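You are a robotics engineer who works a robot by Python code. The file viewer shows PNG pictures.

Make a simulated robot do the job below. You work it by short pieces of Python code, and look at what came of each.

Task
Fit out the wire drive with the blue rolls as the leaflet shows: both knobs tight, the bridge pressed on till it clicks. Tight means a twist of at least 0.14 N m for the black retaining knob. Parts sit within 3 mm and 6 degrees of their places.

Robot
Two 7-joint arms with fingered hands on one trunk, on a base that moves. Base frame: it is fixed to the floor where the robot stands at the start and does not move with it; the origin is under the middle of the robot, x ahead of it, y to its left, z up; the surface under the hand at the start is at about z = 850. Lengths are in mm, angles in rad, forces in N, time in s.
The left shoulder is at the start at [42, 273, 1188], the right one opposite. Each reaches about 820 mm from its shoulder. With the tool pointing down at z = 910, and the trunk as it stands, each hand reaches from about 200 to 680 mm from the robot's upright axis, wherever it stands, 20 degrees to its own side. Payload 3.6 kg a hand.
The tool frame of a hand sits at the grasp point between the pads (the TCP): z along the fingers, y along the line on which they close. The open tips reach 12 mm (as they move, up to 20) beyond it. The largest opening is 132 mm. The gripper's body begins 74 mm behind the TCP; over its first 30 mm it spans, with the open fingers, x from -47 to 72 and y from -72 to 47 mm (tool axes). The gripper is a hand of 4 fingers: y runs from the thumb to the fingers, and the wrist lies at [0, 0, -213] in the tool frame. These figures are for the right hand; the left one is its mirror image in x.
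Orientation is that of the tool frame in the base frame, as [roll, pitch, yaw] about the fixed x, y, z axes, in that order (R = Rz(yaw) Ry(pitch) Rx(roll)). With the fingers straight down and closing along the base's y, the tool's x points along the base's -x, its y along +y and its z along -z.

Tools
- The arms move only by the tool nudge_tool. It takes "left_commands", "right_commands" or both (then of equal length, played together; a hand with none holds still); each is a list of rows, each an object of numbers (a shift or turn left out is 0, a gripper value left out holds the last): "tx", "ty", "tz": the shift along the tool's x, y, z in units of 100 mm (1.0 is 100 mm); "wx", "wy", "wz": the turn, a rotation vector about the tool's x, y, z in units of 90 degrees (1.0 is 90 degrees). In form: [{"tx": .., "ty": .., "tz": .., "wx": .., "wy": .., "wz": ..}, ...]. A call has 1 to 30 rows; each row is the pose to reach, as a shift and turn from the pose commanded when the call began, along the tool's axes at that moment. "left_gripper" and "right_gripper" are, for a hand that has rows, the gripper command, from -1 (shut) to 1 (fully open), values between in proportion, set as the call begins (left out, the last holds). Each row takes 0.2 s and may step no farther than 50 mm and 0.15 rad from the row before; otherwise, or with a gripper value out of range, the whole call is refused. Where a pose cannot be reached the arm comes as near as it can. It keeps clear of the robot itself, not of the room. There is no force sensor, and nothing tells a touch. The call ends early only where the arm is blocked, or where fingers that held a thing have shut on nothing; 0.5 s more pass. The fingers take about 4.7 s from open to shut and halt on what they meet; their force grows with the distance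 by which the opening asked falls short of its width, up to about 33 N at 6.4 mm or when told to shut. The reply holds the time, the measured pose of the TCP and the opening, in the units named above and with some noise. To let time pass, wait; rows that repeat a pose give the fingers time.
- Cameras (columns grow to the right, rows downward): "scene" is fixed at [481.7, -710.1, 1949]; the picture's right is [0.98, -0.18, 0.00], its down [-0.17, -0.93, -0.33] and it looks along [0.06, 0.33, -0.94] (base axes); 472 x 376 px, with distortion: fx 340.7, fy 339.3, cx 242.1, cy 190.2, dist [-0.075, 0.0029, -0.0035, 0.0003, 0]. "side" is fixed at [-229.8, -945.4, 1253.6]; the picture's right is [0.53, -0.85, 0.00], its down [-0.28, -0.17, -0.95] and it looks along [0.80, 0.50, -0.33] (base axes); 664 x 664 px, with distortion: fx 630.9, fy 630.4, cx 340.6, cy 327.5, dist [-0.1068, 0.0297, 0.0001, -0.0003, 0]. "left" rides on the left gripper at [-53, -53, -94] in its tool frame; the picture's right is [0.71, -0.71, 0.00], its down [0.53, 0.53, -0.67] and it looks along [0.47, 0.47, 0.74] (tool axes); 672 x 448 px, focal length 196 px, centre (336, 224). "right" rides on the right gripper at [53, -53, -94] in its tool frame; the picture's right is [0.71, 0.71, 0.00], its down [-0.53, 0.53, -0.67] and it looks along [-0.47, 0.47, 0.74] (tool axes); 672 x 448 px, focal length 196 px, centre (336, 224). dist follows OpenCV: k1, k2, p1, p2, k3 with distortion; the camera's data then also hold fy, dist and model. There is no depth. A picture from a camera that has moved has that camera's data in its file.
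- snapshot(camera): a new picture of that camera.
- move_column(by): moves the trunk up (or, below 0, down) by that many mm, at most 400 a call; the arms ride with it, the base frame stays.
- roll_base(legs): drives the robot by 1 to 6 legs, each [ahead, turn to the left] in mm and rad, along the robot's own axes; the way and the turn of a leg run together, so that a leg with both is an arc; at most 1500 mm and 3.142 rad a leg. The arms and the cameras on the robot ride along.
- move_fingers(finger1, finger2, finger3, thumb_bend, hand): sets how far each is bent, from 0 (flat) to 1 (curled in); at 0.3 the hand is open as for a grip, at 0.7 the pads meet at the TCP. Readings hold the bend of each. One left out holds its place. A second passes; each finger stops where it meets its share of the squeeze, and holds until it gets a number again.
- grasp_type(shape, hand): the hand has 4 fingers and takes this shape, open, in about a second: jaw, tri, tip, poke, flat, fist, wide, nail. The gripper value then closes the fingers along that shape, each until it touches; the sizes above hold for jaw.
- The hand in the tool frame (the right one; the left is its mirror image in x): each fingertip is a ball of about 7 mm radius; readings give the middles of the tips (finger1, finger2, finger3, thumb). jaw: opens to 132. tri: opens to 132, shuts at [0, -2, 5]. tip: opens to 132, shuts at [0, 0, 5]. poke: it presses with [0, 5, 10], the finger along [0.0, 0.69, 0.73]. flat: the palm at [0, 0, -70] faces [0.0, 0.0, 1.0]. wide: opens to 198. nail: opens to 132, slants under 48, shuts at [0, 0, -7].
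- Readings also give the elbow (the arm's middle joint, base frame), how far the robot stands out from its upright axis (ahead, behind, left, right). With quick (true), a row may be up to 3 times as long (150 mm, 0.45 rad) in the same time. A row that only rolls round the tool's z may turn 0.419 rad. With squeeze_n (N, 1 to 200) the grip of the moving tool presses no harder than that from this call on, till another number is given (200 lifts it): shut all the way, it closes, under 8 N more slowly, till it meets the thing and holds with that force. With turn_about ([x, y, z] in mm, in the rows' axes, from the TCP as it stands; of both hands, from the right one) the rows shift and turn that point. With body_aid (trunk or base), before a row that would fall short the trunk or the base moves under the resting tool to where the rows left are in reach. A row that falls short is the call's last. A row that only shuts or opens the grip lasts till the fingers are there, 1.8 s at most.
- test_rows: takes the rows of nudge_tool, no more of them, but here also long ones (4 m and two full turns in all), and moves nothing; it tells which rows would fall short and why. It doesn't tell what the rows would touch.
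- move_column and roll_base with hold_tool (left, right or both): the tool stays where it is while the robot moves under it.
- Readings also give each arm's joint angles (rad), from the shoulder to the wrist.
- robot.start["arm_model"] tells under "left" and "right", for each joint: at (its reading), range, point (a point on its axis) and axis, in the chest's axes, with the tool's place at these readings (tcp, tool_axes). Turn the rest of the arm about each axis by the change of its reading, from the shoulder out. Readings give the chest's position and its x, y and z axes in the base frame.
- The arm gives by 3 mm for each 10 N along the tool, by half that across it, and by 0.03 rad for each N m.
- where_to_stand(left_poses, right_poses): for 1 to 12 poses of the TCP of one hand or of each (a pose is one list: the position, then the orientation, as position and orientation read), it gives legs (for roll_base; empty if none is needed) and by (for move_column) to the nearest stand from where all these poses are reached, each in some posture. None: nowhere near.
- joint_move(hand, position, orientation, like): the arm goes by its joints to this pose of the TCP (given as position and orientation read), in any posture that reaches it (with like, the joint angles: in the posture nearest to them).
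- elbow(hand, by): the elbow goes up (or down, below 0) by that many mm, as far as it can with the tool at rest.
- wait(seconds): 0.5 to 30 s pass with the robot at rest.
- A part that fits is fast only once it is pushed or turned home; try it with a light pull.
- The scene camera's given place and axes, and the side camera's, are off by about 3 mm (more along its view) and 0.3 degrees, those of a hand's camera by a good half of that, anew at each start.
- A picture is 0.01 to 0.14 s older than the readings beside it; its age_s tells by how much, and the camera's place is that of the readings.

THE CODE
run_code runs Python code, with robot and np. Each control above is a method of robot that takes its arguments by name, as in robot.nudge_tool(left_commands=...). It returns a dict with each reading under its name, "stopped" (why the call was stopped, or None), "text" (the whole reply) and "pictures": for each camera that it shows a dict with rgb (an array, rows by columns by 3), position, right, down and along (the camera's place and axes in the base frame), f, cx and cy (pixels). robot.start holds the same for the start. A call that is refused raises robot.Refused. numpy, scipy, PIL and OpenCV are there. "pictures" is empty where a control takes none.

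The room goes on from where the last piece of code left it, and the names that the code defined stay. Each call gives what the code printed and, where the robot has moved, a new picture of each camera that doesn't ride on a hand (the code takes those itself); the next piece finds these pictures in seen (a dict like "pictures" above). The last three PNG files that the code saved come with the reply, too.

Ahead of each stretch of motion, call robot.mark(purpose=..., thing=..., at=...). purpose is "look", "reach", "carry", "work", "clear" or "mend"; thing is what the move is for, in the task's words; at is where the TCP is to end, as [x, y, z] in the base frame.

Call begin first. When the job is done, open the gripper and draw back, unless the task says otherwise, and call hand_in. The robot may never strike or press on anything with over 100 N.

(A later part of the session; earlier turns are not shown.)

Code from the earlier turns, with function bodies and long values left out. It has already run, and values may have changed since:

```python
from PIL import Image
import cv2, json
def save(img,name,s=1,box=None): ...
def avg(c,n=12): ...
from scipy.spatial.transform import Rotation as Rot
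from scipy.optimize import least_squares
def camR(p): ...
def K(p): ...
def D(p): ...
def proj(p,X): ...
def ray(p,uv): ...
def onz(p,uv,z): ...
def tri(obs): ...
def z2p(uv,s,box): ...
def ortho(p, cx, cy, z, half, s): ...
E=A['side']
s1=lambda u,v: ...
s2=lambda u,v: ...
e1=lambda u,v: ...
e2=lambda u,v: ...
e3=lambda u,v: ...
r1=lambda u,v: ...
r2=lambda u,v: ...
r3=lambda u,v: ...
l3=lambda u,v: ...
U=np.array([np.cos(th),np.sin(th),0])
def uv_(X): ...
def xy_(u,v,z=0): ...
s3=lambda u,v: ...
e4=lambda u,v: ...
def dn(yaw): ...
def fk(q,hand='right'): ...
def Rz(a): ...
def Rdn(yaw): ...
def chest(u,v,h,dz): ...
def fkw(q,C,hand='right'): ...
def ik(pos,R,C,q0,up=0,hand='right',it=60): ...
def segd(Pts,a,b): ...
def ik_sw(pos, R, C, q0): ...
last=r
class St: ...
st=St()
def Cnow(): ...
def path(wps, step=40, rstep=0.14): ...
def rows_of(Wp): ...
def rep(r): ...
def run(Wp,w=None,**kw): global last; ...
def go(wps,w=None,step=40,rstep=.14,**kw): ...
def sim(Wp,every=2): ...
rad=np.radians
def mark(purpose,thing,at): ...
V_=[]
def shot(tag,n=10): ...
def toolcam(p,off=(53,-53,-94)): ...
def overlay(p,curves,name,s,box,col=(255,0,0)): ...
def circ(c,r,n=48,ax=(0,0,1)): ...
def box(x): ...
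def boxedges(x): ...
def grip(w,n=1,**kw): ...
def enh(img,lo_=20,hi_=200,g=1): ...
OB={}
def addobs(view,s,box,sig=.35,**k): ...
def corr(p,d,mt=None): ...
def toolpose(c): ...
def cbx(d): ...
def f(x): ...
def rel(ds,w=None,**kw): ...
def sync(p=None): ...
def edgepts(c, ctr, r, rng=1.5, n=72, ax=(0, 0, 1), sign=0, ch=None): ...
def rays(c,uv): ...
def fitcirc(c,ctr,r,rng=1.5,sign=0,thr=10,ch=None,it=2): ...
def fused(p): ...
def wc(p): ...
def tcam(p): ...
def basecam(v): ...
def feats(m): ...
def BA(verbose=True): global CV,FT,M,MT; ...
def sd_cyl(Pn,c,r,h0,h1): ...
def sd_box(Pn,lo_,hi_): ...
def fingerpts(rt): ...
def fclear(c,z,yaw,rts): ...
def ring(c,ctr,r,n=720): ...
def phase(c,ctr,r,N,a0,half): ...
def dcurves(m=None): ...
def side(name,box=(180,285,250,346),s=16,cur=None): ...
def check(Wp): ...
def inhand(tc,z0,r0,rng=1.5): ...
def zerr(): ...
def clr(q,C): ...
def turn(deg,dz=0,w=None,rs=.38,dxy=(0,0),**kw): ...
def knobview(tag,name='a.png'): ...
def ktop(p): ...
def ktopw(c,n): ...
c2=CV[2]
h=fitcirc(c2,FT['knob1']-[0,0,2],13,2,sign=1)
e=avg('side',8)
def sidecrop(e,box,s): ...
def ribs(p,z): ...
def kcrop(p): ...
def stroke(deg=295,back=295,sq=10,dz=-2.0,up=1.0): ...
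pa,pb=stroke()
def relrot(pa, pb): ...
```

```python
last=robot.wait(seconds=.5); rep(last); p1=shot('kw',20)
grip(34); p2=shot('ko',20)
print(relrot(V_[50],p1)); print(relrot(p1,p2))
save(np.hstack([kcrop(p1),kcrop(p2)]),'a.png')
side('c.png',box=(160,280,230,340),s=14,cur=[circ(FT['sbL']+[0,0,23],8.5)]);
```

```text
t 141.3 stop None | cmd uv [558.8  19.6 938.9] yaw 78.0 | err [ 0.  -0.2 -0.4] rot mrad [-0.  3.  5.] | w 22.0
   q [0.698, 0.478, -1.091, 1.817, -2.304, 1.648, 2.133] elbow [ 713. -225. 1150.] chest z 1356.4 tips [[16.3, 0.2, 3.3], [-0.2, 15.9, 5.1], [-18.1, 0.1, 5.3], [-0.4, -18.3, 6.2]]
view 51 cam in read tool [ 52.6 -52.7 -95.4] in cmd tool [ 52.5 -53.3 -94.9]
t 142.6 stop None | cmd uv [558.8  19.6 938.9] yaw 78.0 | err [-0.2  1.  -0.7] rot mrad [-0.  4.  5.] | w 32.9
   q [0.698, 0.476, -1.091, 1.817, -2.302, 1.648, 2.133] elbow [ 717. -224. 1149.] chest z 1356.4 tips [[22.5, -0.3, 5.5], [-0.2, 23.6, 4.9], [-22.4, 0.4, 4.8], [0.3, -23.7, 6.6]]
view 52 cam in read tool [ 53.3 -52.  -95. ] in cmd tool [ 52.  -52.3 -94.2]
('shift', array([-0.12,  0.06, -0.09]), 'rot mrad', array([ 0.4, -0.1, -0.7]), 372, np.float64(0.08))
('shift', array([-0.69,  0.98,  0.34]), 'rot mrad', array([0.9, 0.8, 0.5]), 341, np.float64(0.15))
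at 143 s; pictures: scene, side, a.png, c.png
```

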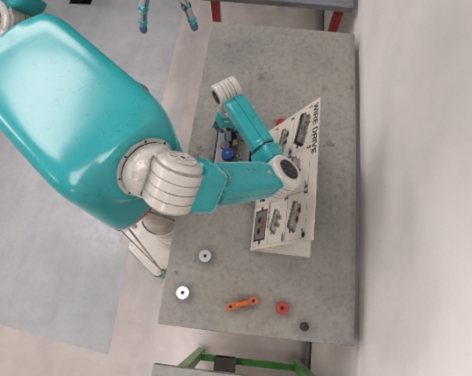

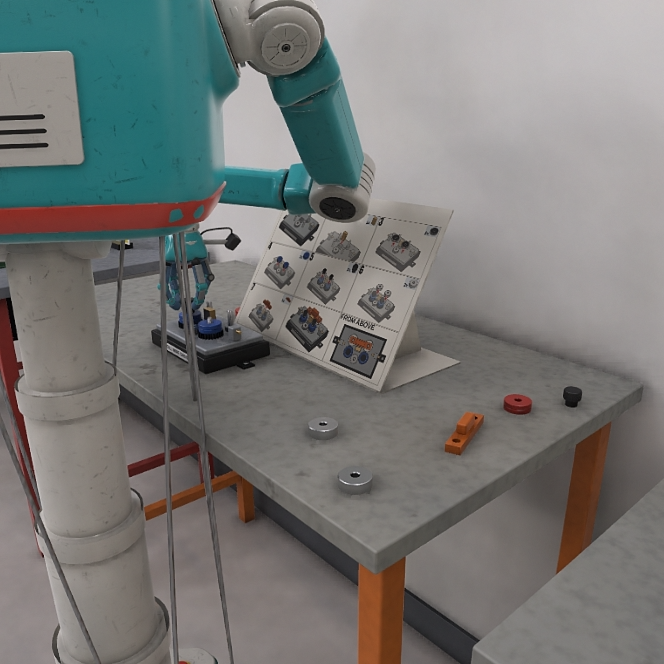

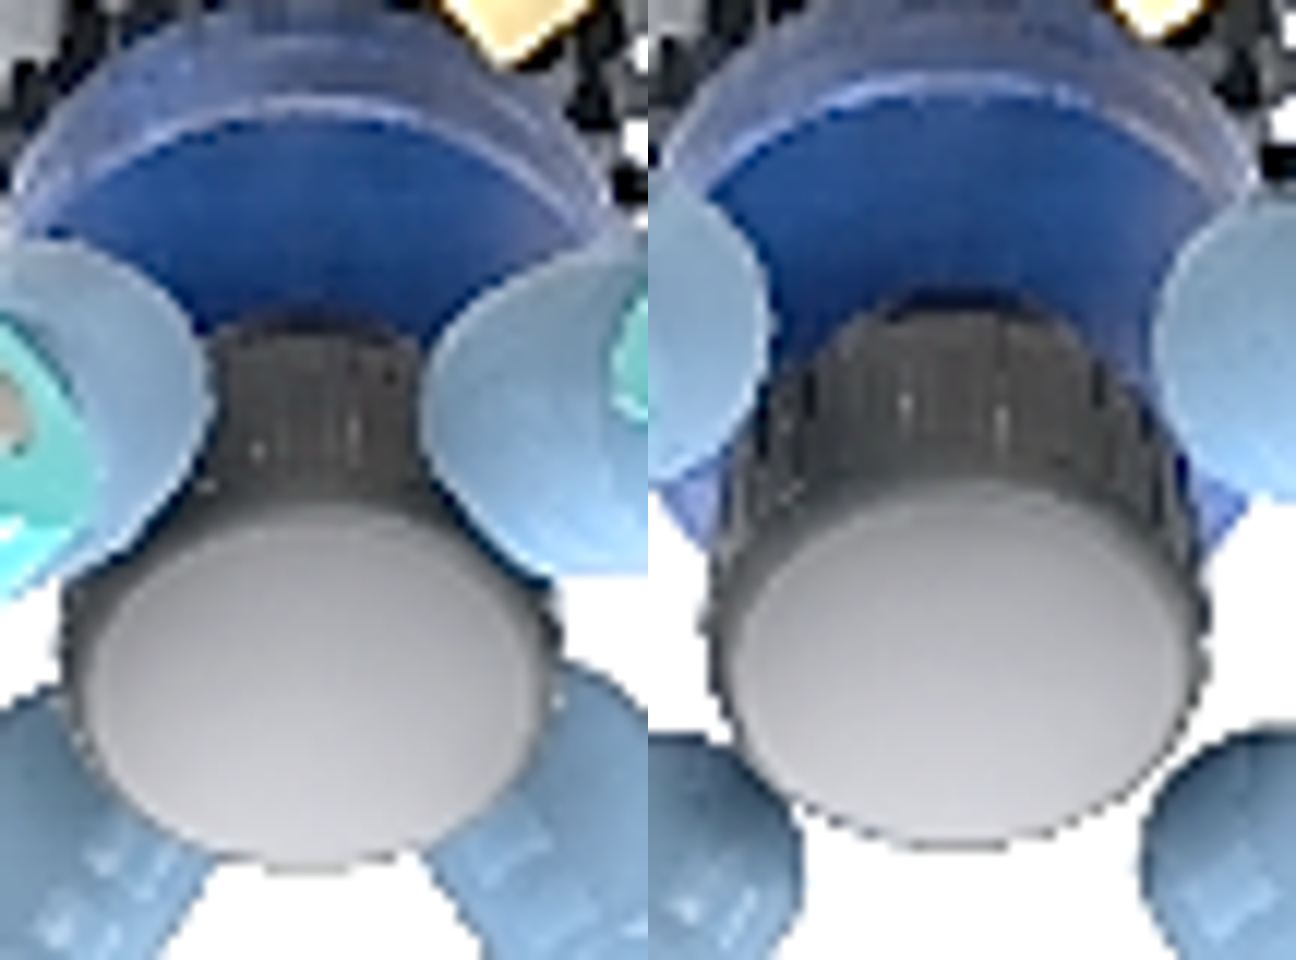

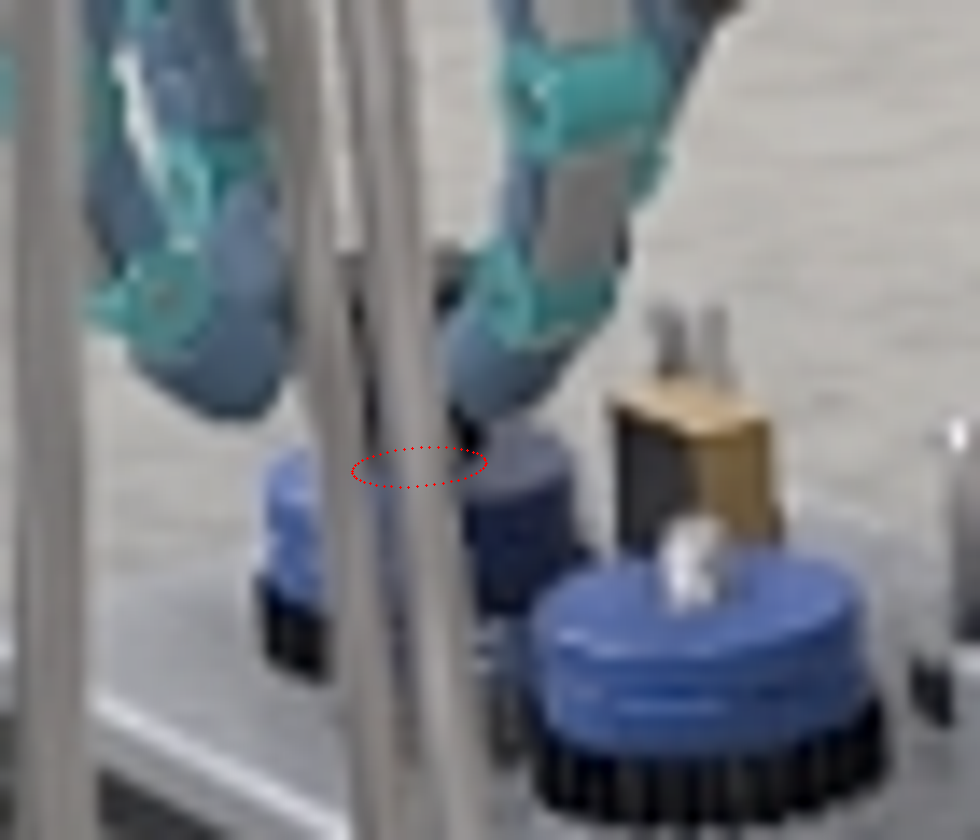

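```python
def track(vref,vnew):
    # carry the hand-picked drive points over to a near view
    ga,gb=[cv2.GaussianBlur(cv2.cvtColor(V_[v]['rgb'],cv2.COLOR_RGB2GRAY),(0,0),.8) for v in (vref,vnew)]
    names=list(OB[vref]); p0=np.array([OB[vref][k][0] for k in names],np.float32)
    g0=(p0+proj(wc(V_[vnew]),[FT[k] for k in names])-proj(CV[vref],[FT[k] for k in names])).astype(np.float32)
    p1,s,e=cv2.calcOpticalFlowPyrLK(ga,gb,p0[:,None],g0[:,None].copy(),winSize=(31,31),maxLevel=0,flags=cv2.OPTFLOW_USE_INITIAL_FLOW)
    OB[vnew]={k:(p1[i,0].astype(float),.4) for i,k in enumerate(names) if s[i] and np.abs(p1[i,0]-g0[i]).max()<6}
def pnp(v):
    b=fused(V_[v]); names=list(OB[v])
    s=least_squares(lambda x:np.r_[x/[.5,.5,.5,1,1,1],((proj(corr(b,x,MT),[FT[k] for k in names])-[OB[v][k][0] for k in names])/.4).ravel()],np.zeros(6),loss='soft_l1',f_scale=2)
    return corr(b,s.x,MT)
def height(vref,n):
    v=len(V_)-1; track(vref,v); c=pnp(v); del OB[v]; print('tool',toolpose(c)[0],'knob top',ktopw(c,n)); return ktopw(c,n)
def stroke(deg=295,back=295,sq=10,dz=-1.8,up=1.0,opened=False):
    if not opened: grip(33)
    turn(back,up); grip(18,squeeze_n=sq)
    pa=shot('ka',20); turn(-deg,dz,rs=.3); pb=shot('kb',20)
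    print(ktop(pa),ktop(pb),clr(np.array(last['right_joint angles']),Cnow()))
    save(np.hstack([kcrop(pa),kcrop(pb)]),'a.png'); return pa,pb
for z in (939,938,937,936): print(z,min(fclear((-20.5,36),z-891.1,rad(y),[17,24]) for y in range(0,360,5)),min(fclear((-20.5,36),z-891.1,rad(y),[17]) for y in range(0,360,5)))
pa,pb=stroke(opened=True,up=1.8); height(50,'L');
```

```text
939 (1.3, 'brass') (5.8, 'brass')
938 (0.5, 'brass') (5.0, 'brass')
937 (-0.2, 'brass') (4.3, 'brass')
936 (-1.0, 'brass') (3.6, 'brass')
t 146.5 stop None | cmd uv [558.8  19.6 940.7] yaw 373.0 | err [-0.1  1.4 -0.5] rot mrad [2. 2. 1.] | w 33.1
   q [1.386, 0.539, -1.887, 1.827, -1.878, 0.976, -2.621] elbow [ 746. -125. 1326.] chest z 1356.4 tips [[22.5, -0.3, 5.5], [-0.2, 23.6, 4.9], [-22.4, 0.4, 4.8], [0.3, -23.7, 6.6]]
t 147.8 stop None | cmd uv [558.8  19.6 940.7] yaw 373.0 | err [ 0.3  0.6 -0.5] rot mrad [ 0.  1. -1.] | w 22.8
   q [1.384, 0.539, -1.888, 1.826, -1.878, 0.976, -2.621] elbow [ 745. -123. 1322.] chest z 1356.4 tips [[16.4, 0.1, 3.6], [-0.1, 16.1, 5.5], [-17.0, 0.0, 3.8], [-0.5, -17.2, 4.8]]
view 53 cam in read tool [ 53.5 -53.7 -95.1] in cmd tool [ 53.  -53.2 -94.6]
t 152.1 stop None | cmd uv [558.8  19.6 938.9] yaw 78.0 | err [-0.9  1.3 -0.1] rot mrad [-4.  6.  5.] | w 23.2
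   q [0.707, 0.482, -1.103, 1.815, -2.297, 1.637, 2.14] elbow [ 717. -224. 1150.] chest z 1356.8 tips [[16.4, 0.1, 3.6], [-0.1, 16.1, 5.5], [-17.0, 0.0, 3.8], [-0.5, -17.2, 4.8]]
view 54 cam in read tool [ 54.2 -54.5 -95.6] in cmd tool [ 52.3 -54.1 -95.5]
0.32 0.32 {'fore': 90, 'wrist': 187, 'elb': 49, 'hand': 99, 'cam': 113}
tool [ 541.543 -138.393  938.719] knob top 939.48
at 152 s; pictures: scene, side, a.png
```

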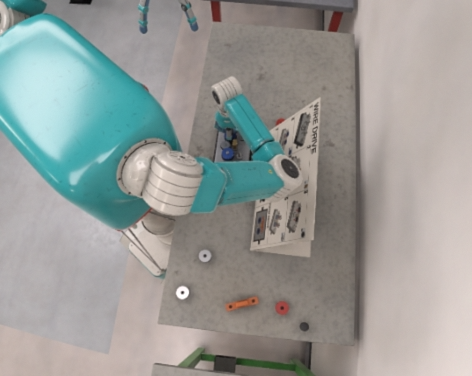

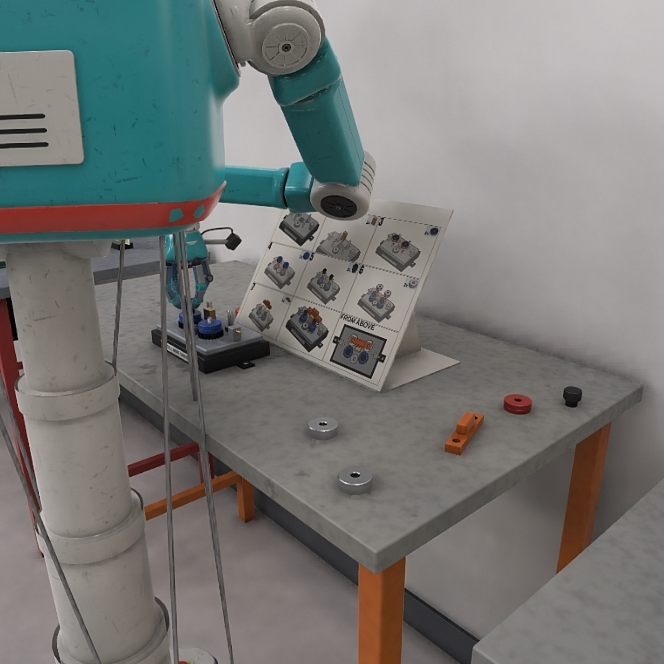

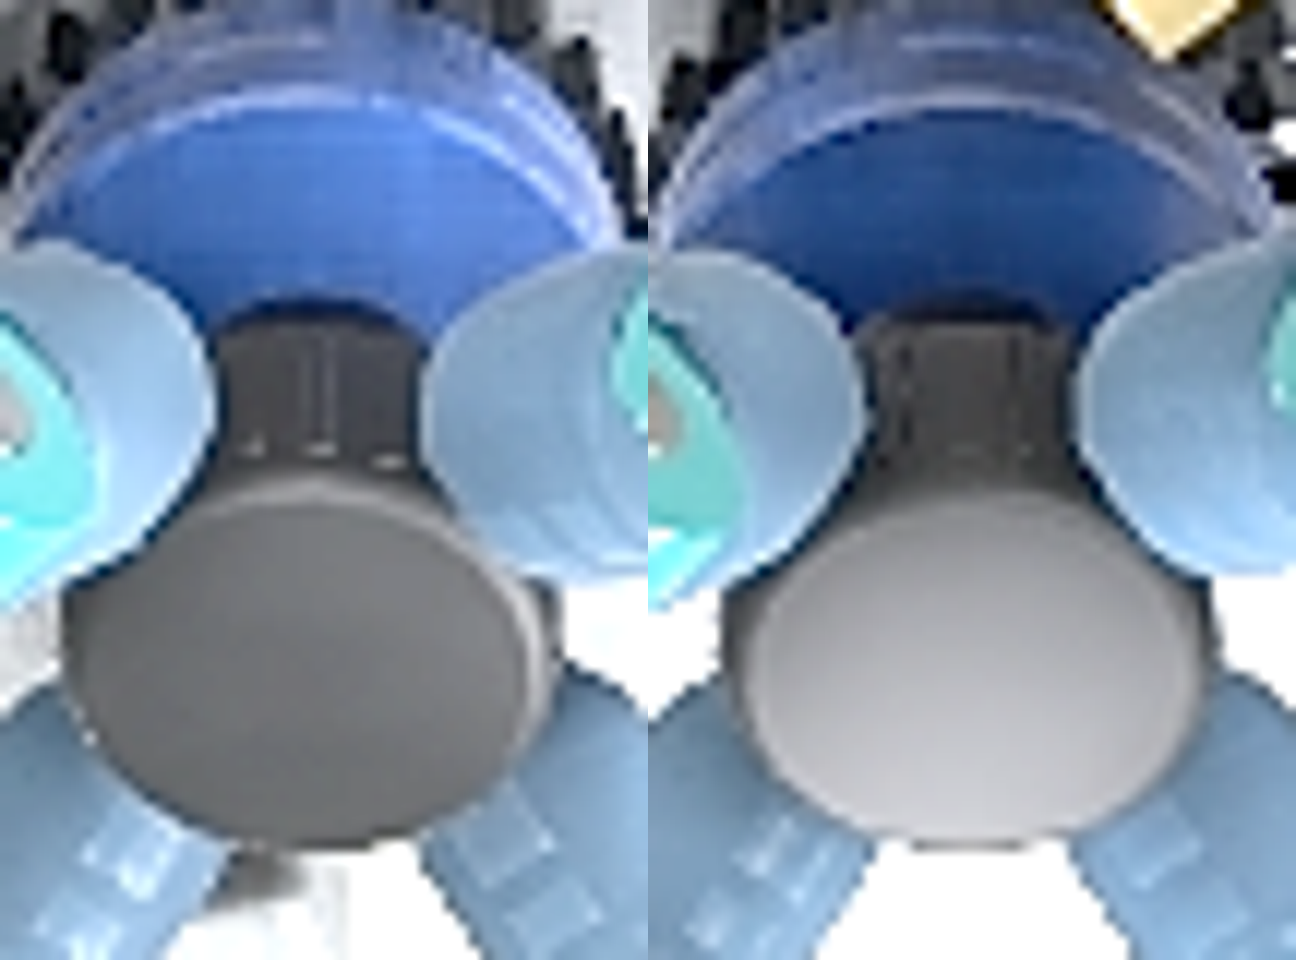

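```python
pa,pb=stroke(up=1.2,dz=-1.6); height(50,'L');
```

```text
t 153.4 stop None | cmd uv [558.8  19.6 938.9] yaw 78.0 | err [-0.2  1.1 -0.5] rot mrad [-3.  5. -4.] | w 32.3
   q [0.707, 0.48, -1.103, 1.813, -2.297, 1.637, 2.145] elbow [ 716. -222. 1153.] chest z 1356.8 tips [[21.4, -0.7, 5.7], [-0.3, 23.2, 5.1], [-22.9, 0.1, 4.5], [-0.4, -23.2, 5.0]]
t 157.0 stop None | cmd uv [558.8  19.6 940.1] yaw 373.0 | err [ 0.3  1.8 -0.4] rot mrad [1. 2. 5.] | w 32.2
   q [1.386, 0.536, -1.894, 1.822, -1.878, 0.967, -2.625] elbow [ 743. -128. 1326.] chest z 1356.8 tips [[23.0, -0.5, 5.5], [-0.3, 23.2, 5.1], [-22.9, 0.1, 4.5], [-0.4, -23.2, 5.0]]
t 158.0 stop None | cmd uv [558.8  19.6 940.1] yaw 373.0 | err [ 1.2  0.2 -3.2] rot mrad [-0.  4.  3.] | w 23.8
   q [1.384, 0.536, -1.895, 1.82, -1.88, 0.969, -2.623] elbow [ 745. -119. 1323.] chest z 1356.8 tips [[16.6, 0.1, 5.0], [-0.7, 17.0, 3.5], [-16.8, 0.5, 5.3], [-1.3, -18.3, 5.8]]
view 55 cam in read tool [ 54.3 -53.1 -96.5] in cmd tool [ 52.5 -53.4 -93.5]
t 162.4 stop None | cmd uv [558.8  19.6 938.5] yaw 78.0 | err [-0.2  1.3  0.1] rot mrad [-1.  2.  6.] | w 24.6
   q [0.709, 0.482, -1.105, 1.817, -2.299, 1.637, 2.14] elbow [ 716. -223. 1152.] chest z 1356.3 tips [[17.9, -0.7, 5.4], [0.2, 16.1, 4.1], [-15.9, 0.8, 4.4], [-0.2, -17.2, 4.9]]
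view 56 cam in read tool [ 53.7 -53.1 -93.8] in cmd tool [ 52.  -53.1 -93.9]
-0.37 1.08 {'fore': 91, 'wrist': 189, 'elb': 49, 'hand': 100, 'cam': 114}
tool [ 541.36  -137.747  938.361] knob top 939.06
at 162 s; pictures: scene, side, a.png
```

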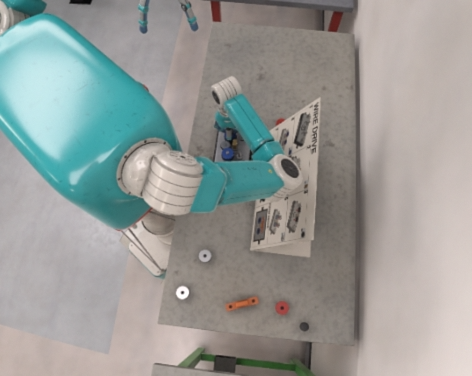

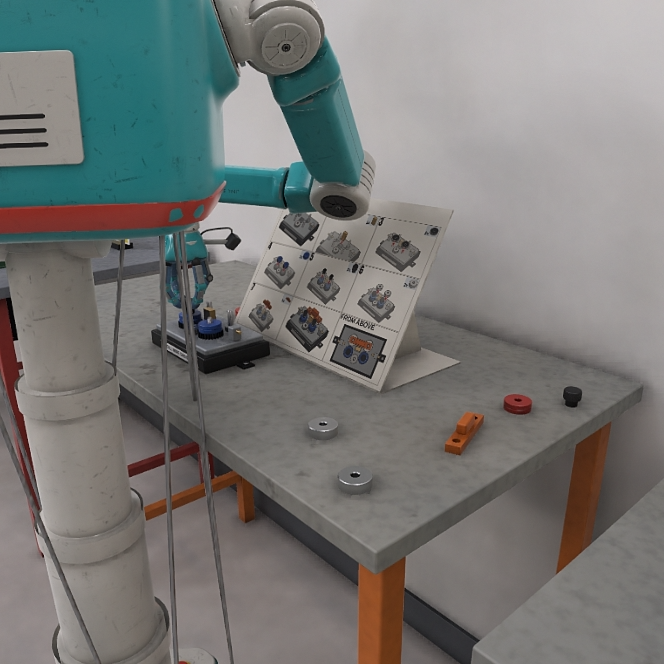

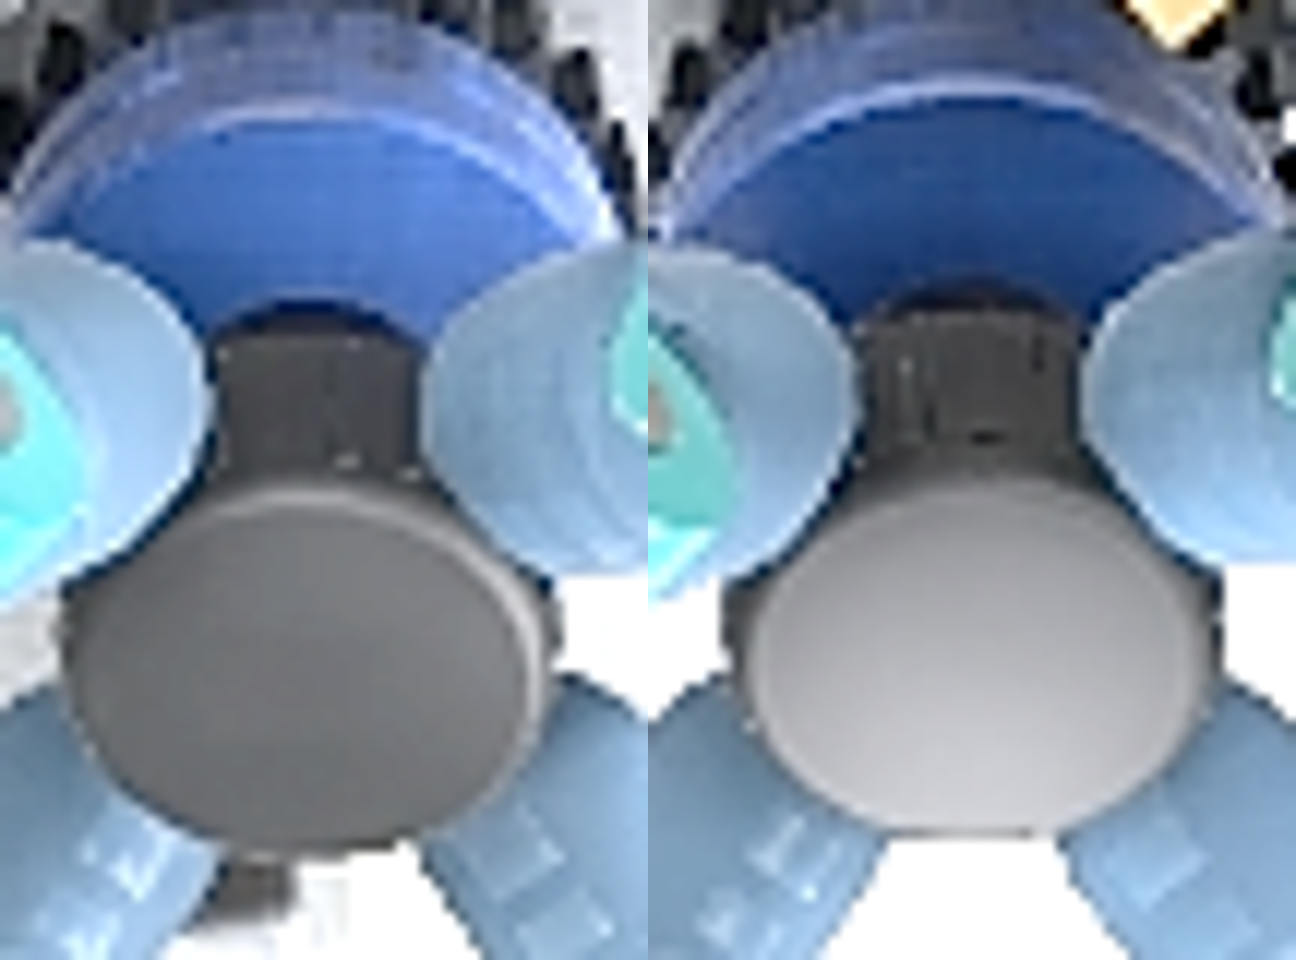

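```python
p1=V_[-1]
grip(32); p2=shot('ko',20)
print(relrot(p1,p2)); height(50,'L')
save(np.hstack([kcrop(p1),kcrop(p2)]),'a.png')
side('c.png',box=(160,280,230,340),s=14,cur=[circ(FT['sbL']+[0,0,23],8.5)]);
save(np.hstack([enh(ortho(wc(V_[v]),*FT['sbL'][:2],901,32,9),0,170,.7) for v in (52,57)]),'b.png')
```

```text
t 163.3 stop None | cmd uv [558.8  19.6 938.5] yaw 78.0 | err [-1.7  0.5 -2. ] rot mrad [-0.  5.  0.] | w 28.7
   q [0.705, 0.482, -1.103, 1.817, -2.299, 1.637, 2.147] elbow [ 716. -223. 1152.] chest z 1356.3 tips [[21.2, 0.0, 5.4], [-0.1, 19.1, 4.1], [-18.6, 0.6, 4.9], [0.4, -21.7, 4.5]]
view 57 cam in read tool [ 53.5 -53.6 -97.4] in cmd tool [ 53.3 -52.3 -95.2]
('shift', array([-0.58, -0.72, -0.42]), 'rot mrad', array([-1.2,  1.4, -7.1]), 370, np.float64(0.19))
tool [ 540.828 -138.483  938.27 ] knob top 939.38
at 163 s; pictures: scene, side, a.png, c.png, b.png
```

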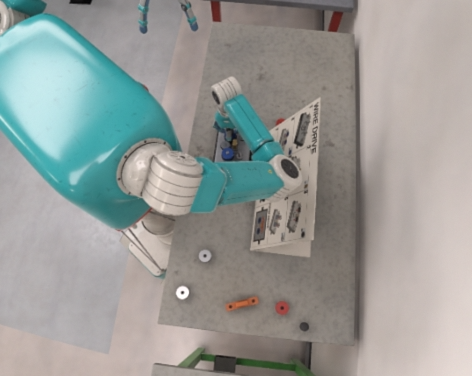

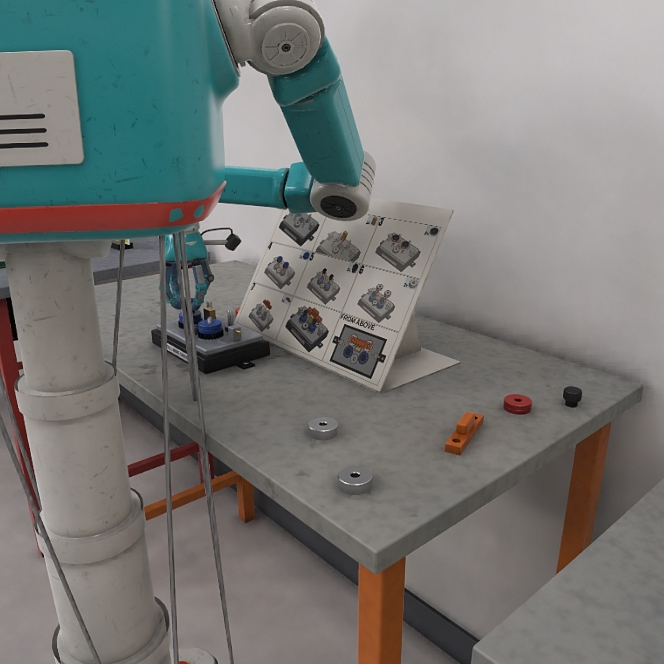

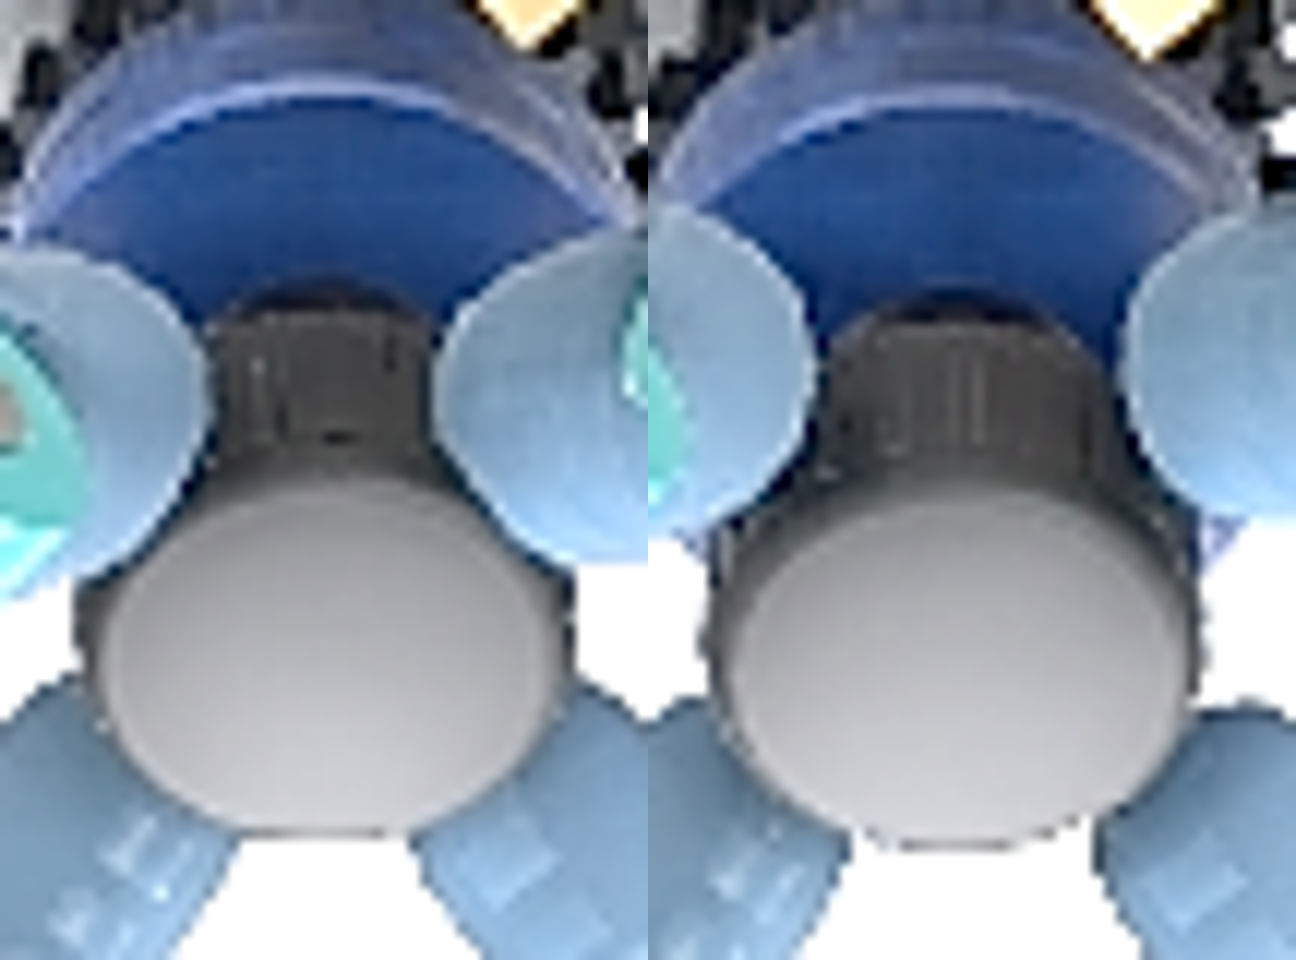

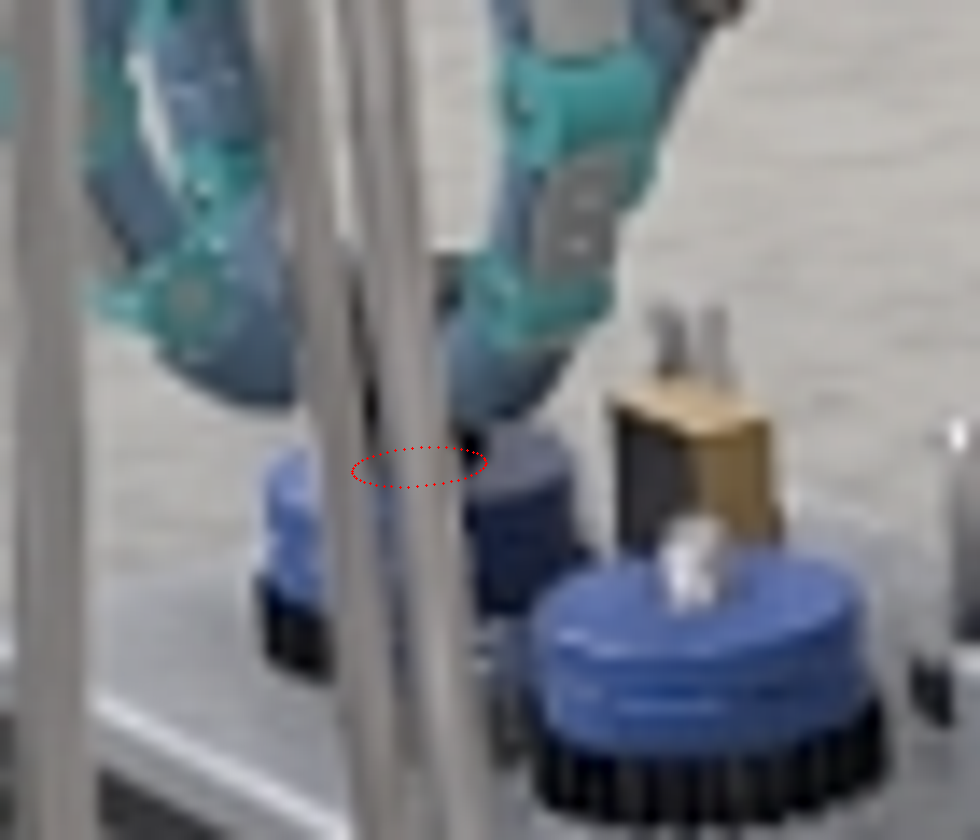

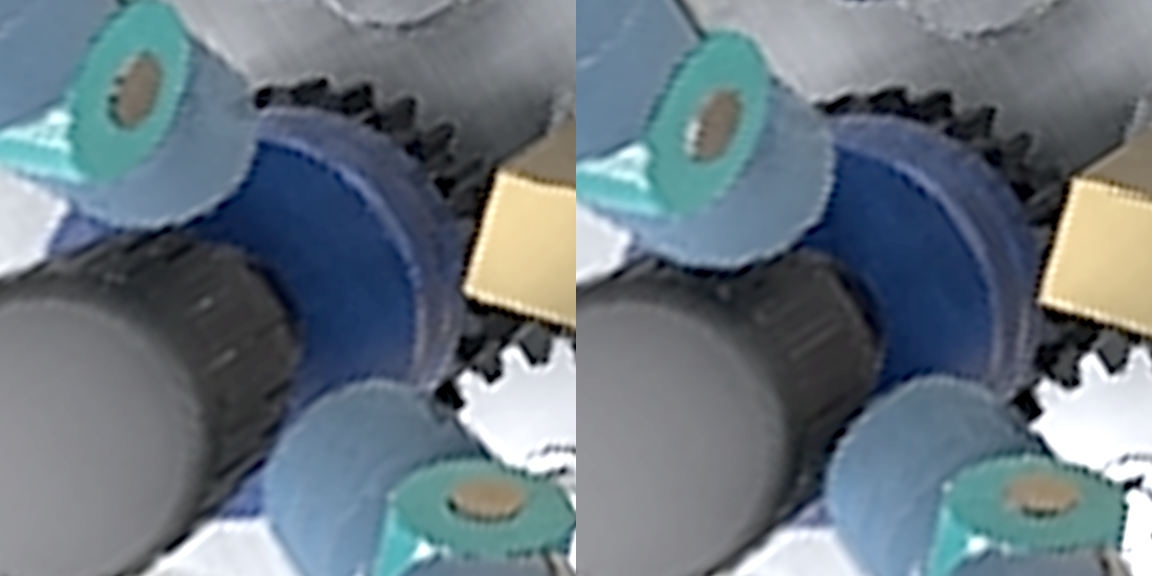

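```python
grip(17,squeeze_n=15); pa=shot('ka',16)
turn(-22,0,rs=.12); p1=shot('kb',16)
grip(34); p2=shot('ko',16)
print(relrot(p1,p2))
save(np.hstack([kcrop(pa),kcrop(p1)]),'a.png')
print(ktopw(wc(p2),'L'))
```

```text
t 164.5 stop None | cmd uv [558.8  19.6 938.5] yaw 78.0 | err [-1.2  0.6 -2.4] rot mrad [-0.  4. -2.] | w 22.7
   q [0.705, 0.482, -1.105, 1.815, -2.3, 1.637, 2.145] elbow [ 716. -222. 1151.] chest z 1356.3 tips [[17.4, -0.3, 4.8], [0.1, 16.2, 4.1], [-16.3, 0.9, 5.2], [0.4, -17.0, 5.0]]
view 58 cam in read tool [ 53.5 -53.8 -97.3] in cmd tool [ 53.2 -52.7 -94.8]
t 165.8 stop None | cmd uv [558.8  19.6 938.5] yaw 56.0 | err [ 0.1  1.2 -0.3] rot mrad [-3.  3. 18.] | w 22.3
   q [0.646, 0.445, -1.03, 1.81, -2.356, 1.693, 2.454] elbow [ 702. -231. 1137.] chest z 1356.3 tips [[18.4, 0.1, 4.9], [0.1, 16.2, 4.1], [-15.1, -0.4, 3.6], [0.4, -17.0, 5.0]]
view 59 cam in read tool [ 53.  -53.1 -94.4] in cmd tool [ 50.6 -53.6 -94.3]
t 167.1 stop None | cmd uv [558.8  19.6 938.5] yaw 56.0 | err [-0.7  0.3 -1.7] rot mrad [-3.  6.  4.] | w 31.9
   q [0.642, 0.443, -1.026, 1.81, -2.356, 1.695, 2.466] elbow [ 703. -232. 1135.] chest z 1356.3 tips [[22.7, 0.5, 5.5], [-0.6, 22.5, 5.7], [-22.8, 0.0, 5.2], [0.0, -23.2, 4.8]]
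view 60 cam in read tool [ 52.7 -53.7 -95.5] in cmd tool [ 52.1 -53.6 -93.9]
('shift', array([-1.05, -0.74, -0.35]), 'rot mrad', array([ -1.5,   1.9, -16.1]), 261, np.float64(0.15))
938.76
at 167 s; pictures: scene, side, a.png
```

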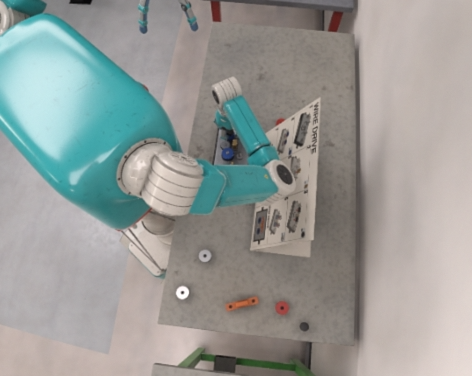

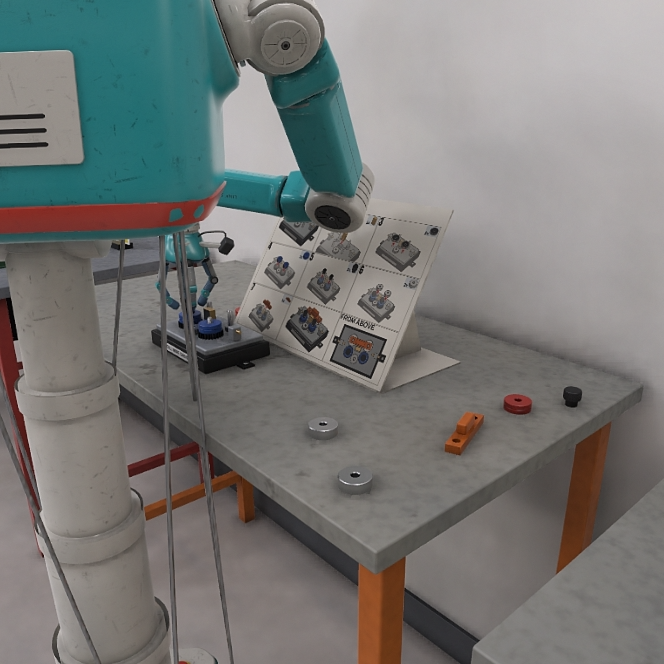

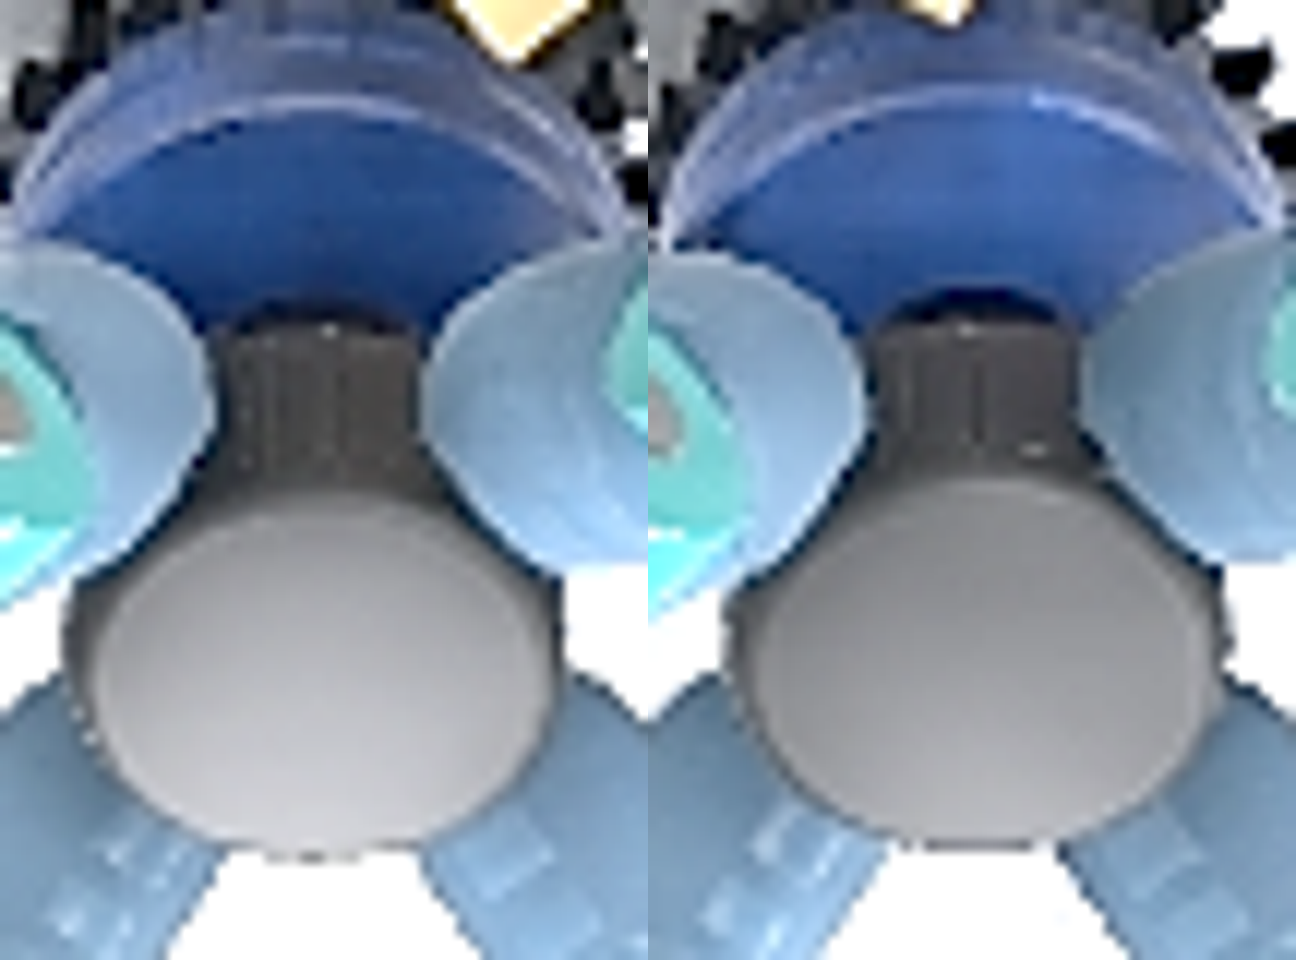

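```python
C=Cnow(); qn=np.array(last['right_joint angles'])
def swivel(q):
    p=fkw(q,C)[0]; a=p[5]-p[1]; a/=np.linalg.norm(a); e=p[3]-p[1]; e-=a*(e@a); z=np.array([0,0,1.])-a*a[2]; z/=np.linalg.norm(z); return np.degrees(np.arctan2(e@np.cross(a,z),e@z))
for n in 'LR':
    o=ik_sw(np.r_[FT['sh'+n][:2],940],Rdn(rad(220)),C,[1.2,.6,-1.7,1.9,-2,1.1,0]); print(n)
    for q,e in o[::2]: print(round(swivel(q)),q.round(2),uv_(fkw(q,C)[0][3]).round(),min(clr(q,C).values()))
print(swivel([1.386, 0.536, -1.894, 1.822, -1.878, 0.967, -2.625]),swivel([0.705, 0.482, -1.105, 1.815, -2.3, 1.637, 2.145]))
```

```text
L
13 [ 1.92  0.08 -2.57  1.8  -1.41  0.19  0.15] [ 602.  -32. 1435.] 99
22 [ 1.85  0.18 -2.48  1.8  -1.54  0.31  0.2 ] [ 632.  -41. 1427.] 99
32 [ 1.77  0.27 -2.37  1.81 -1.63  0.45  0.19] [ 664.  -55. 1413.] 99
42 [ 1.68  0.37 -2.25  1.81 -1.71  0.6   0.17] [ 693.  -71. 1393.] 99
51 [ 1.58  0.44 -2.13  1.82 -1.77  0.74  0.13] [ 717.  -90. 1370.] 99
61 [ 1.47  0.5  -1.99  1.82 -1.84  0.87  0.08] [ 735. -109. 1344.] 99
70 [ 1.35  0.55 -1.86  1.82 -1.9   1.    0.03] [ 748. -129. 1316.] 99
80 [ 1.23  0.58 -1.72  1.82 -1.96  1.13 -0.02] [ 754. -148. 1286.] 99
89 [ 1.11  0.58 -1.58  1.82 -2.02  1.25 -0.08] [ 755. -167. 1255.] 76
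98 [ 0.99  0.58 -1.44  1.82 -2.09  1.37 -0.14] [ 751. -185. 1225.] 57
107 [ 0.87  0.55 -1.3   1.82 -2.17  1.48 -0.21] [ 741. -202. 1195.] 48
116 [ 0.76  0.51 -1.16  1.82 -2.26  1.59 -0.29] [ 726. -217. 1166.] 50
125 [ 0.65  0.45 -1.04  1.82 -2.35  1.69 -0.38] [ 705. -230. 1140.] 49
134 [ 0.55  0.38 -0.92  1.81 -2.46  1.78 -0.48] [ 681. -241. 1116.] 54
143 [ 0.47  0.3  -0.81  1.81 -2.57  1.85 -0.59] [ 653. -248. 1096.] 64
152 [ 0.39  0.22 -0.71  1.8  -2.7   1.92 -0.71] [ 623. -253. 1081.] 79
161 [ 0.32  0.12 -0.61  1.8  -2.83  1.96 -0.84] [ 591. -256. 1069.] 98
163 [ 0.31  0.1  -0.59  1.8  -2.86  1.97 -0.86] [ 584. -256. 1067.] 99
163 [ 0.31  0.1  -0.59  1.8  -2.86  1.97 -0.86] [ 584. -256. 1067.] 99
163 [ 0.31  0.1  -0.59  1.8  -2.86  1.97 -0.86] [ 584. -256. 1067.] 99
163 [ 0.31  0.1  -0.59  1.8  -2.86  1.97 -0.86] [ 584. -256. 1067.] 99
R
17 [ 1.88  0.17 -2.57  2.05 -2.34  0.31  1.02] [ 630.  -42. 1433.] 100
22 [ 1.83  0.24 -2.51  2.05 -2.23  0.38  0.85] [ 652.  -51. 1427.] 100
30 [ 1.77  0.33 -2.44  2.06 -2.14  0.47  0.69] [ 678.  -64. 1417.] 100
38 [ 1.69  0.42 -2.35  2.06 -2.09  0.59  0.56] [ 706.  -82. 1401.] 100
47 [ 1.6   0.5  -2.24  2.07 -2.07  0.71  0.44] [ 731. -103. 1380.] 100
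57 [ 1.49  0.58 -2.12  2.07 -2.07  0.84  0.35] [ 752. -126. 1356.] 100
66 [ 1.38  0.64 -1.99  2.07 -2.08  0.96  0.26] [ 767. -150. 1329.] 100
74 [ 1.25  0.69 -1.86  2.08 -2.1   1.08  0.18] [ 776. -174. 1301.] 100
83 [ 1.12  0.72 -1.72  2.08 -2.13  1.2   0.1 ] [ 780. -197. 1272.] 84
92 [ 0.99  0.73 -1.57  2.08 -2.17  1.31  0.02] [ 778. -219. 1242.] 57
100 [ 0.86  0.72 -1.43  2.08 -2.21  1.42 -0.06] [ 771. -241. 1213.] 38
109 [ 0.74  0.69 -1.29  2.08 -2.27  1.53 -0.14] [ 758. -260. 1184.] 30
117 [ 0.61  0.65 -1.16  2.07 -2.33  1.63 -0.24] [ 740. -278. 1156.] 31
126 [ 0.5   0.59 -1.03  2.07 -2.41  1.73 -0.34] [ 717. -293. 1129.] 32
135 [ 0.4   0.52 -0.92  2.07 -2.5   1.82 -0.45] [ 690. -306. 1106.] 40
143 [ 0.3   0.43 -0.81  2.06 -2.6   1.89 -0.56] [ 660. -315. 1086.] 52
152 [ 0.22  0.34 -0.72  2.06 -2.71  1.96 -0.69] [ 627. -321. 1069.] 70
160 [ 0.15  0.24 -0.63  2.05 -2.83  2.   -0.83] [ 593. -323. 1057.] 90
161 [ 0.14  0.23 -0.62  2.05 -2.84  2.01 -0.84] [ 589. -323. 1057.] 93
161 [ 0.14  0.23 -0.62  2.05 -2.84  2.01 -0.84] [ 589. -323. 1057.] 93
161 [ 0.14  0.23 -0.62  2.05 -2.84  2.01 -0.84] [ 589. -323. 1057.] 93
67.99946652256234 120.53979218266755
at 167 s; pictures: none, as the robot has not moved
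```

```python
sync()
mark('clear','black retaining knob',st.p+[0,0,35])
go([(st.p+[0,0,35],st.yaw)],step=20)
g=np.r_[FT['knob2'][:2],0]
mark('reach','black retaining knob',g+[0,0,874])
last=robot.elbow(hand='right',by=185); rep(last); print(last['text'][:150])
wps=[(xy_(680,-95,1125),rad(95)),(xy_(815,-270,1170),rad(135)),(xy_(865,-450,1110),rad(160)),(xy_(853,-560,980),rad(175)),(g+[0,0,903],rad(175))]
Wp=path(wps,step=45); sim(np.vstack([Wp,np.r_[g+[0,0,874],rad(175)]]),2)
```

```text
sync [-0.5  0.4 -1.4]
t 168.0 stop None | cmd uv [558.2  19.8 972.1] yaw 56.0 | err [ 1.  -1.3  0.9] rot mrad [-2.  6.  1.] | w 32.7
   q [0.675, 0.459, -0.983, 1.888, -2.304, 1.78, 2.503] elbow [ 712. -224. 1149.] chest z 1356.3 tips [[22.7, 0.5, 5.5], [0.1, 22.8, 4.4], [-22.8, 0.0, 5.2], [0.0, -23.2, 4.8]]
t 169.7 stop None | cmd uv [558.2  19.8 972.1] yaw 56.0 | err [ 1.3 -1.6  1. ] rot mrad [-2.  3.  1.] | w 32.7
   q [1.389, 0.6, -1.799, 1.899, -1.854, 1.065, 2.894] elbow [ 754. -132. 1333.] chest z 1356.5 tips [[22.7, 0.5, 5.5], [0.1, 22.8, 4.4], [-22.8, 0.0, 5.2], [0.0, -23.2, 4.8]]
time_s: 169.7
left_position: [438.2, -96.9, 1416.2]
left_orientation: [-3.141, -0.001, -2.493]
left_width: 131.8
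left_shape: jaw
left_bend: [0.3, 0.3,
0 [567.  13. 988.] [ 1.42  0.65 -1.8   1.95 -1.84  1.07  2.84] 0.0 elb [ 764. -142. 1347.] {'fore': 165, 'wrist': 209, 'elb': 157, 'hand': 116, 'cam': 148}
2 [ 606.  -20. 1050.] [ 1.53  0.88 -1.8   2.14 -1.74  1.08  2.55] 0.0 elb [ 794. -191. 1403.] {'fore': 197, 'wrist': 207, 'elb': 207, 'hand': 113, 'cam': 133}
4 [ 655.  -68. 1107.] [ 1.63  1.18 -1.81  2.29 -1.62  1.11  2.1 ] 0.0 elb [ 813. -273. 1450.] {'fore': 219, 'wrist': 212, 'elb': 253, 'hand': 99, 'cam': 112}
6 [ 708. -125. 1139.] [ 1.67  1.49 -1.83  2.36 -1.54  1.15  1.56] 0.0 elb [ 810. -370. 1468.] {'fore': 218, 'wrist': 214, 'elb': 271, 'hand': 69, 'cam': 108}
8 [ 767. -188. 1160.] [ 1.69  1.8  -1.86  2.33 -1.47  1.22  0.94] 0.0 elb [ 781. -461. 1468.] {'fore': 220, 'wrist': 224, 'elb': 290, 'hand': 36, 'cam': 129}
10 [ 813. -263. 1170.] [ 1.67  2.07 -1.87  2.27 -1.45  1.29  0.34] 0.0 elb [ 735. -532. 1460.] {'fore': 225, 'wrist': 234, 'elb': 317, 'hand': 24, 'cam': 152}
12 [ 837. -348. 1156.] [ 1.62  2.29 -1.93  2.2  -1.47  1.27 -0.18] 0.0 elb [ 683. -579. 1451.] {'fore': 212, 'wrist': 220, 'elb': 351, 'hand': 14, 'cam': 149}
14 [ 859. -428. 1123.] [ 1.58  2.4  -2.06  2.04 -1.48  1.17 -0.65] 0.0 elb [ 653. -598. 1446.] {'fore': 191, 'wrist': 190, 'elb': 373, 'hand': 33, 'cam': 131}
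16 [ 866. -499. 1071.] [ 1.59  2.42 -2.28  1.87 -1.47  0.99 -1.07] 0.0 elb [ 645. -604. 1438.] {'fore': 180, 'wrist': 169, 'elb': 379, 'hand': 89, 'cam': 119}
18 [ 855. -552. 1001.] [ 1.42  2.21 -2.56  1.71 -1.15  0.55 -1.47] 0.0 elb [ 692. -573. 1452.] {'fore': 174, 'wrist': 164, 'elb': 361, 'hand': 139, 'cam': 127}
20 [ 851. -571.  923.] [ 0.81  1.77 -2.42  1.54  0.24  0.27 -2.58] 0.0 elb [ 774. -501. 1406.] {'fore': 168, 'wrist': 160, 'elb': 258, 'hand': 167, 'cam': 159}
22 [ 850. -573.  874.] [ 0.54  1.62 -2.22  1.41  0.49  0.27 -2.77] 0.0 elb [ 783. -494. 1357.] {'fore': 156, 'wrist': 166, 'elb': 207, 'hand': 177, 'cam': 176}
every row is in reach
right fingertips at the last pose, as now bent (base frame): [[677.0, -791.0, 868.0], [652.0, -812.0, 869.0], [631.0, -787.0, 869.0], [656.0, -766.0, 869.0]]
at 170 s; pictures: scene, side
```

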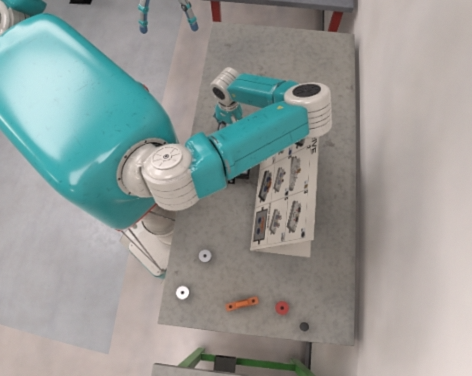

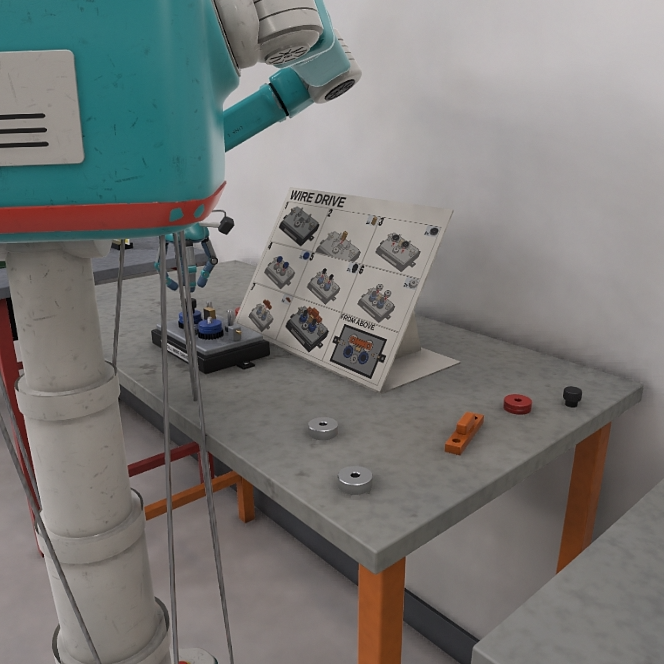

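```python
wps=[(xy_(680,-95,1125),rad(92)),(xy_(820,-265,1174),rad(125)),(xy_(875,-450,1120),rad(145)),(xy_(855,-560,980),rad(150)),(g+[0,0,903],rad(150))]
Wp=path(wps,step=45)
if check(Wp):
    run(Wp,w=44)
    p=shot('k2a',16); c=wc(p); tp=toolpose(c)[0]; print(tp,FT['knob2'])
    save(enh(ortho(c,*FT['knob2'],25,16),0,150,.7),'a.png')
    side('c.png',box=(535,355,615,420),s=12,cur=[circ(FT['knob2'],13),circ(FT['knob2']-[0,0,23.5],8.5)])
```

```text
min leaflet clearance 21 ik err 0.0 elbow max u 814 margin [1.28 0.15 0.   0.16 1.02 0.7  0.16] every row is in reach
at 170 s; pictures: scene, side
```

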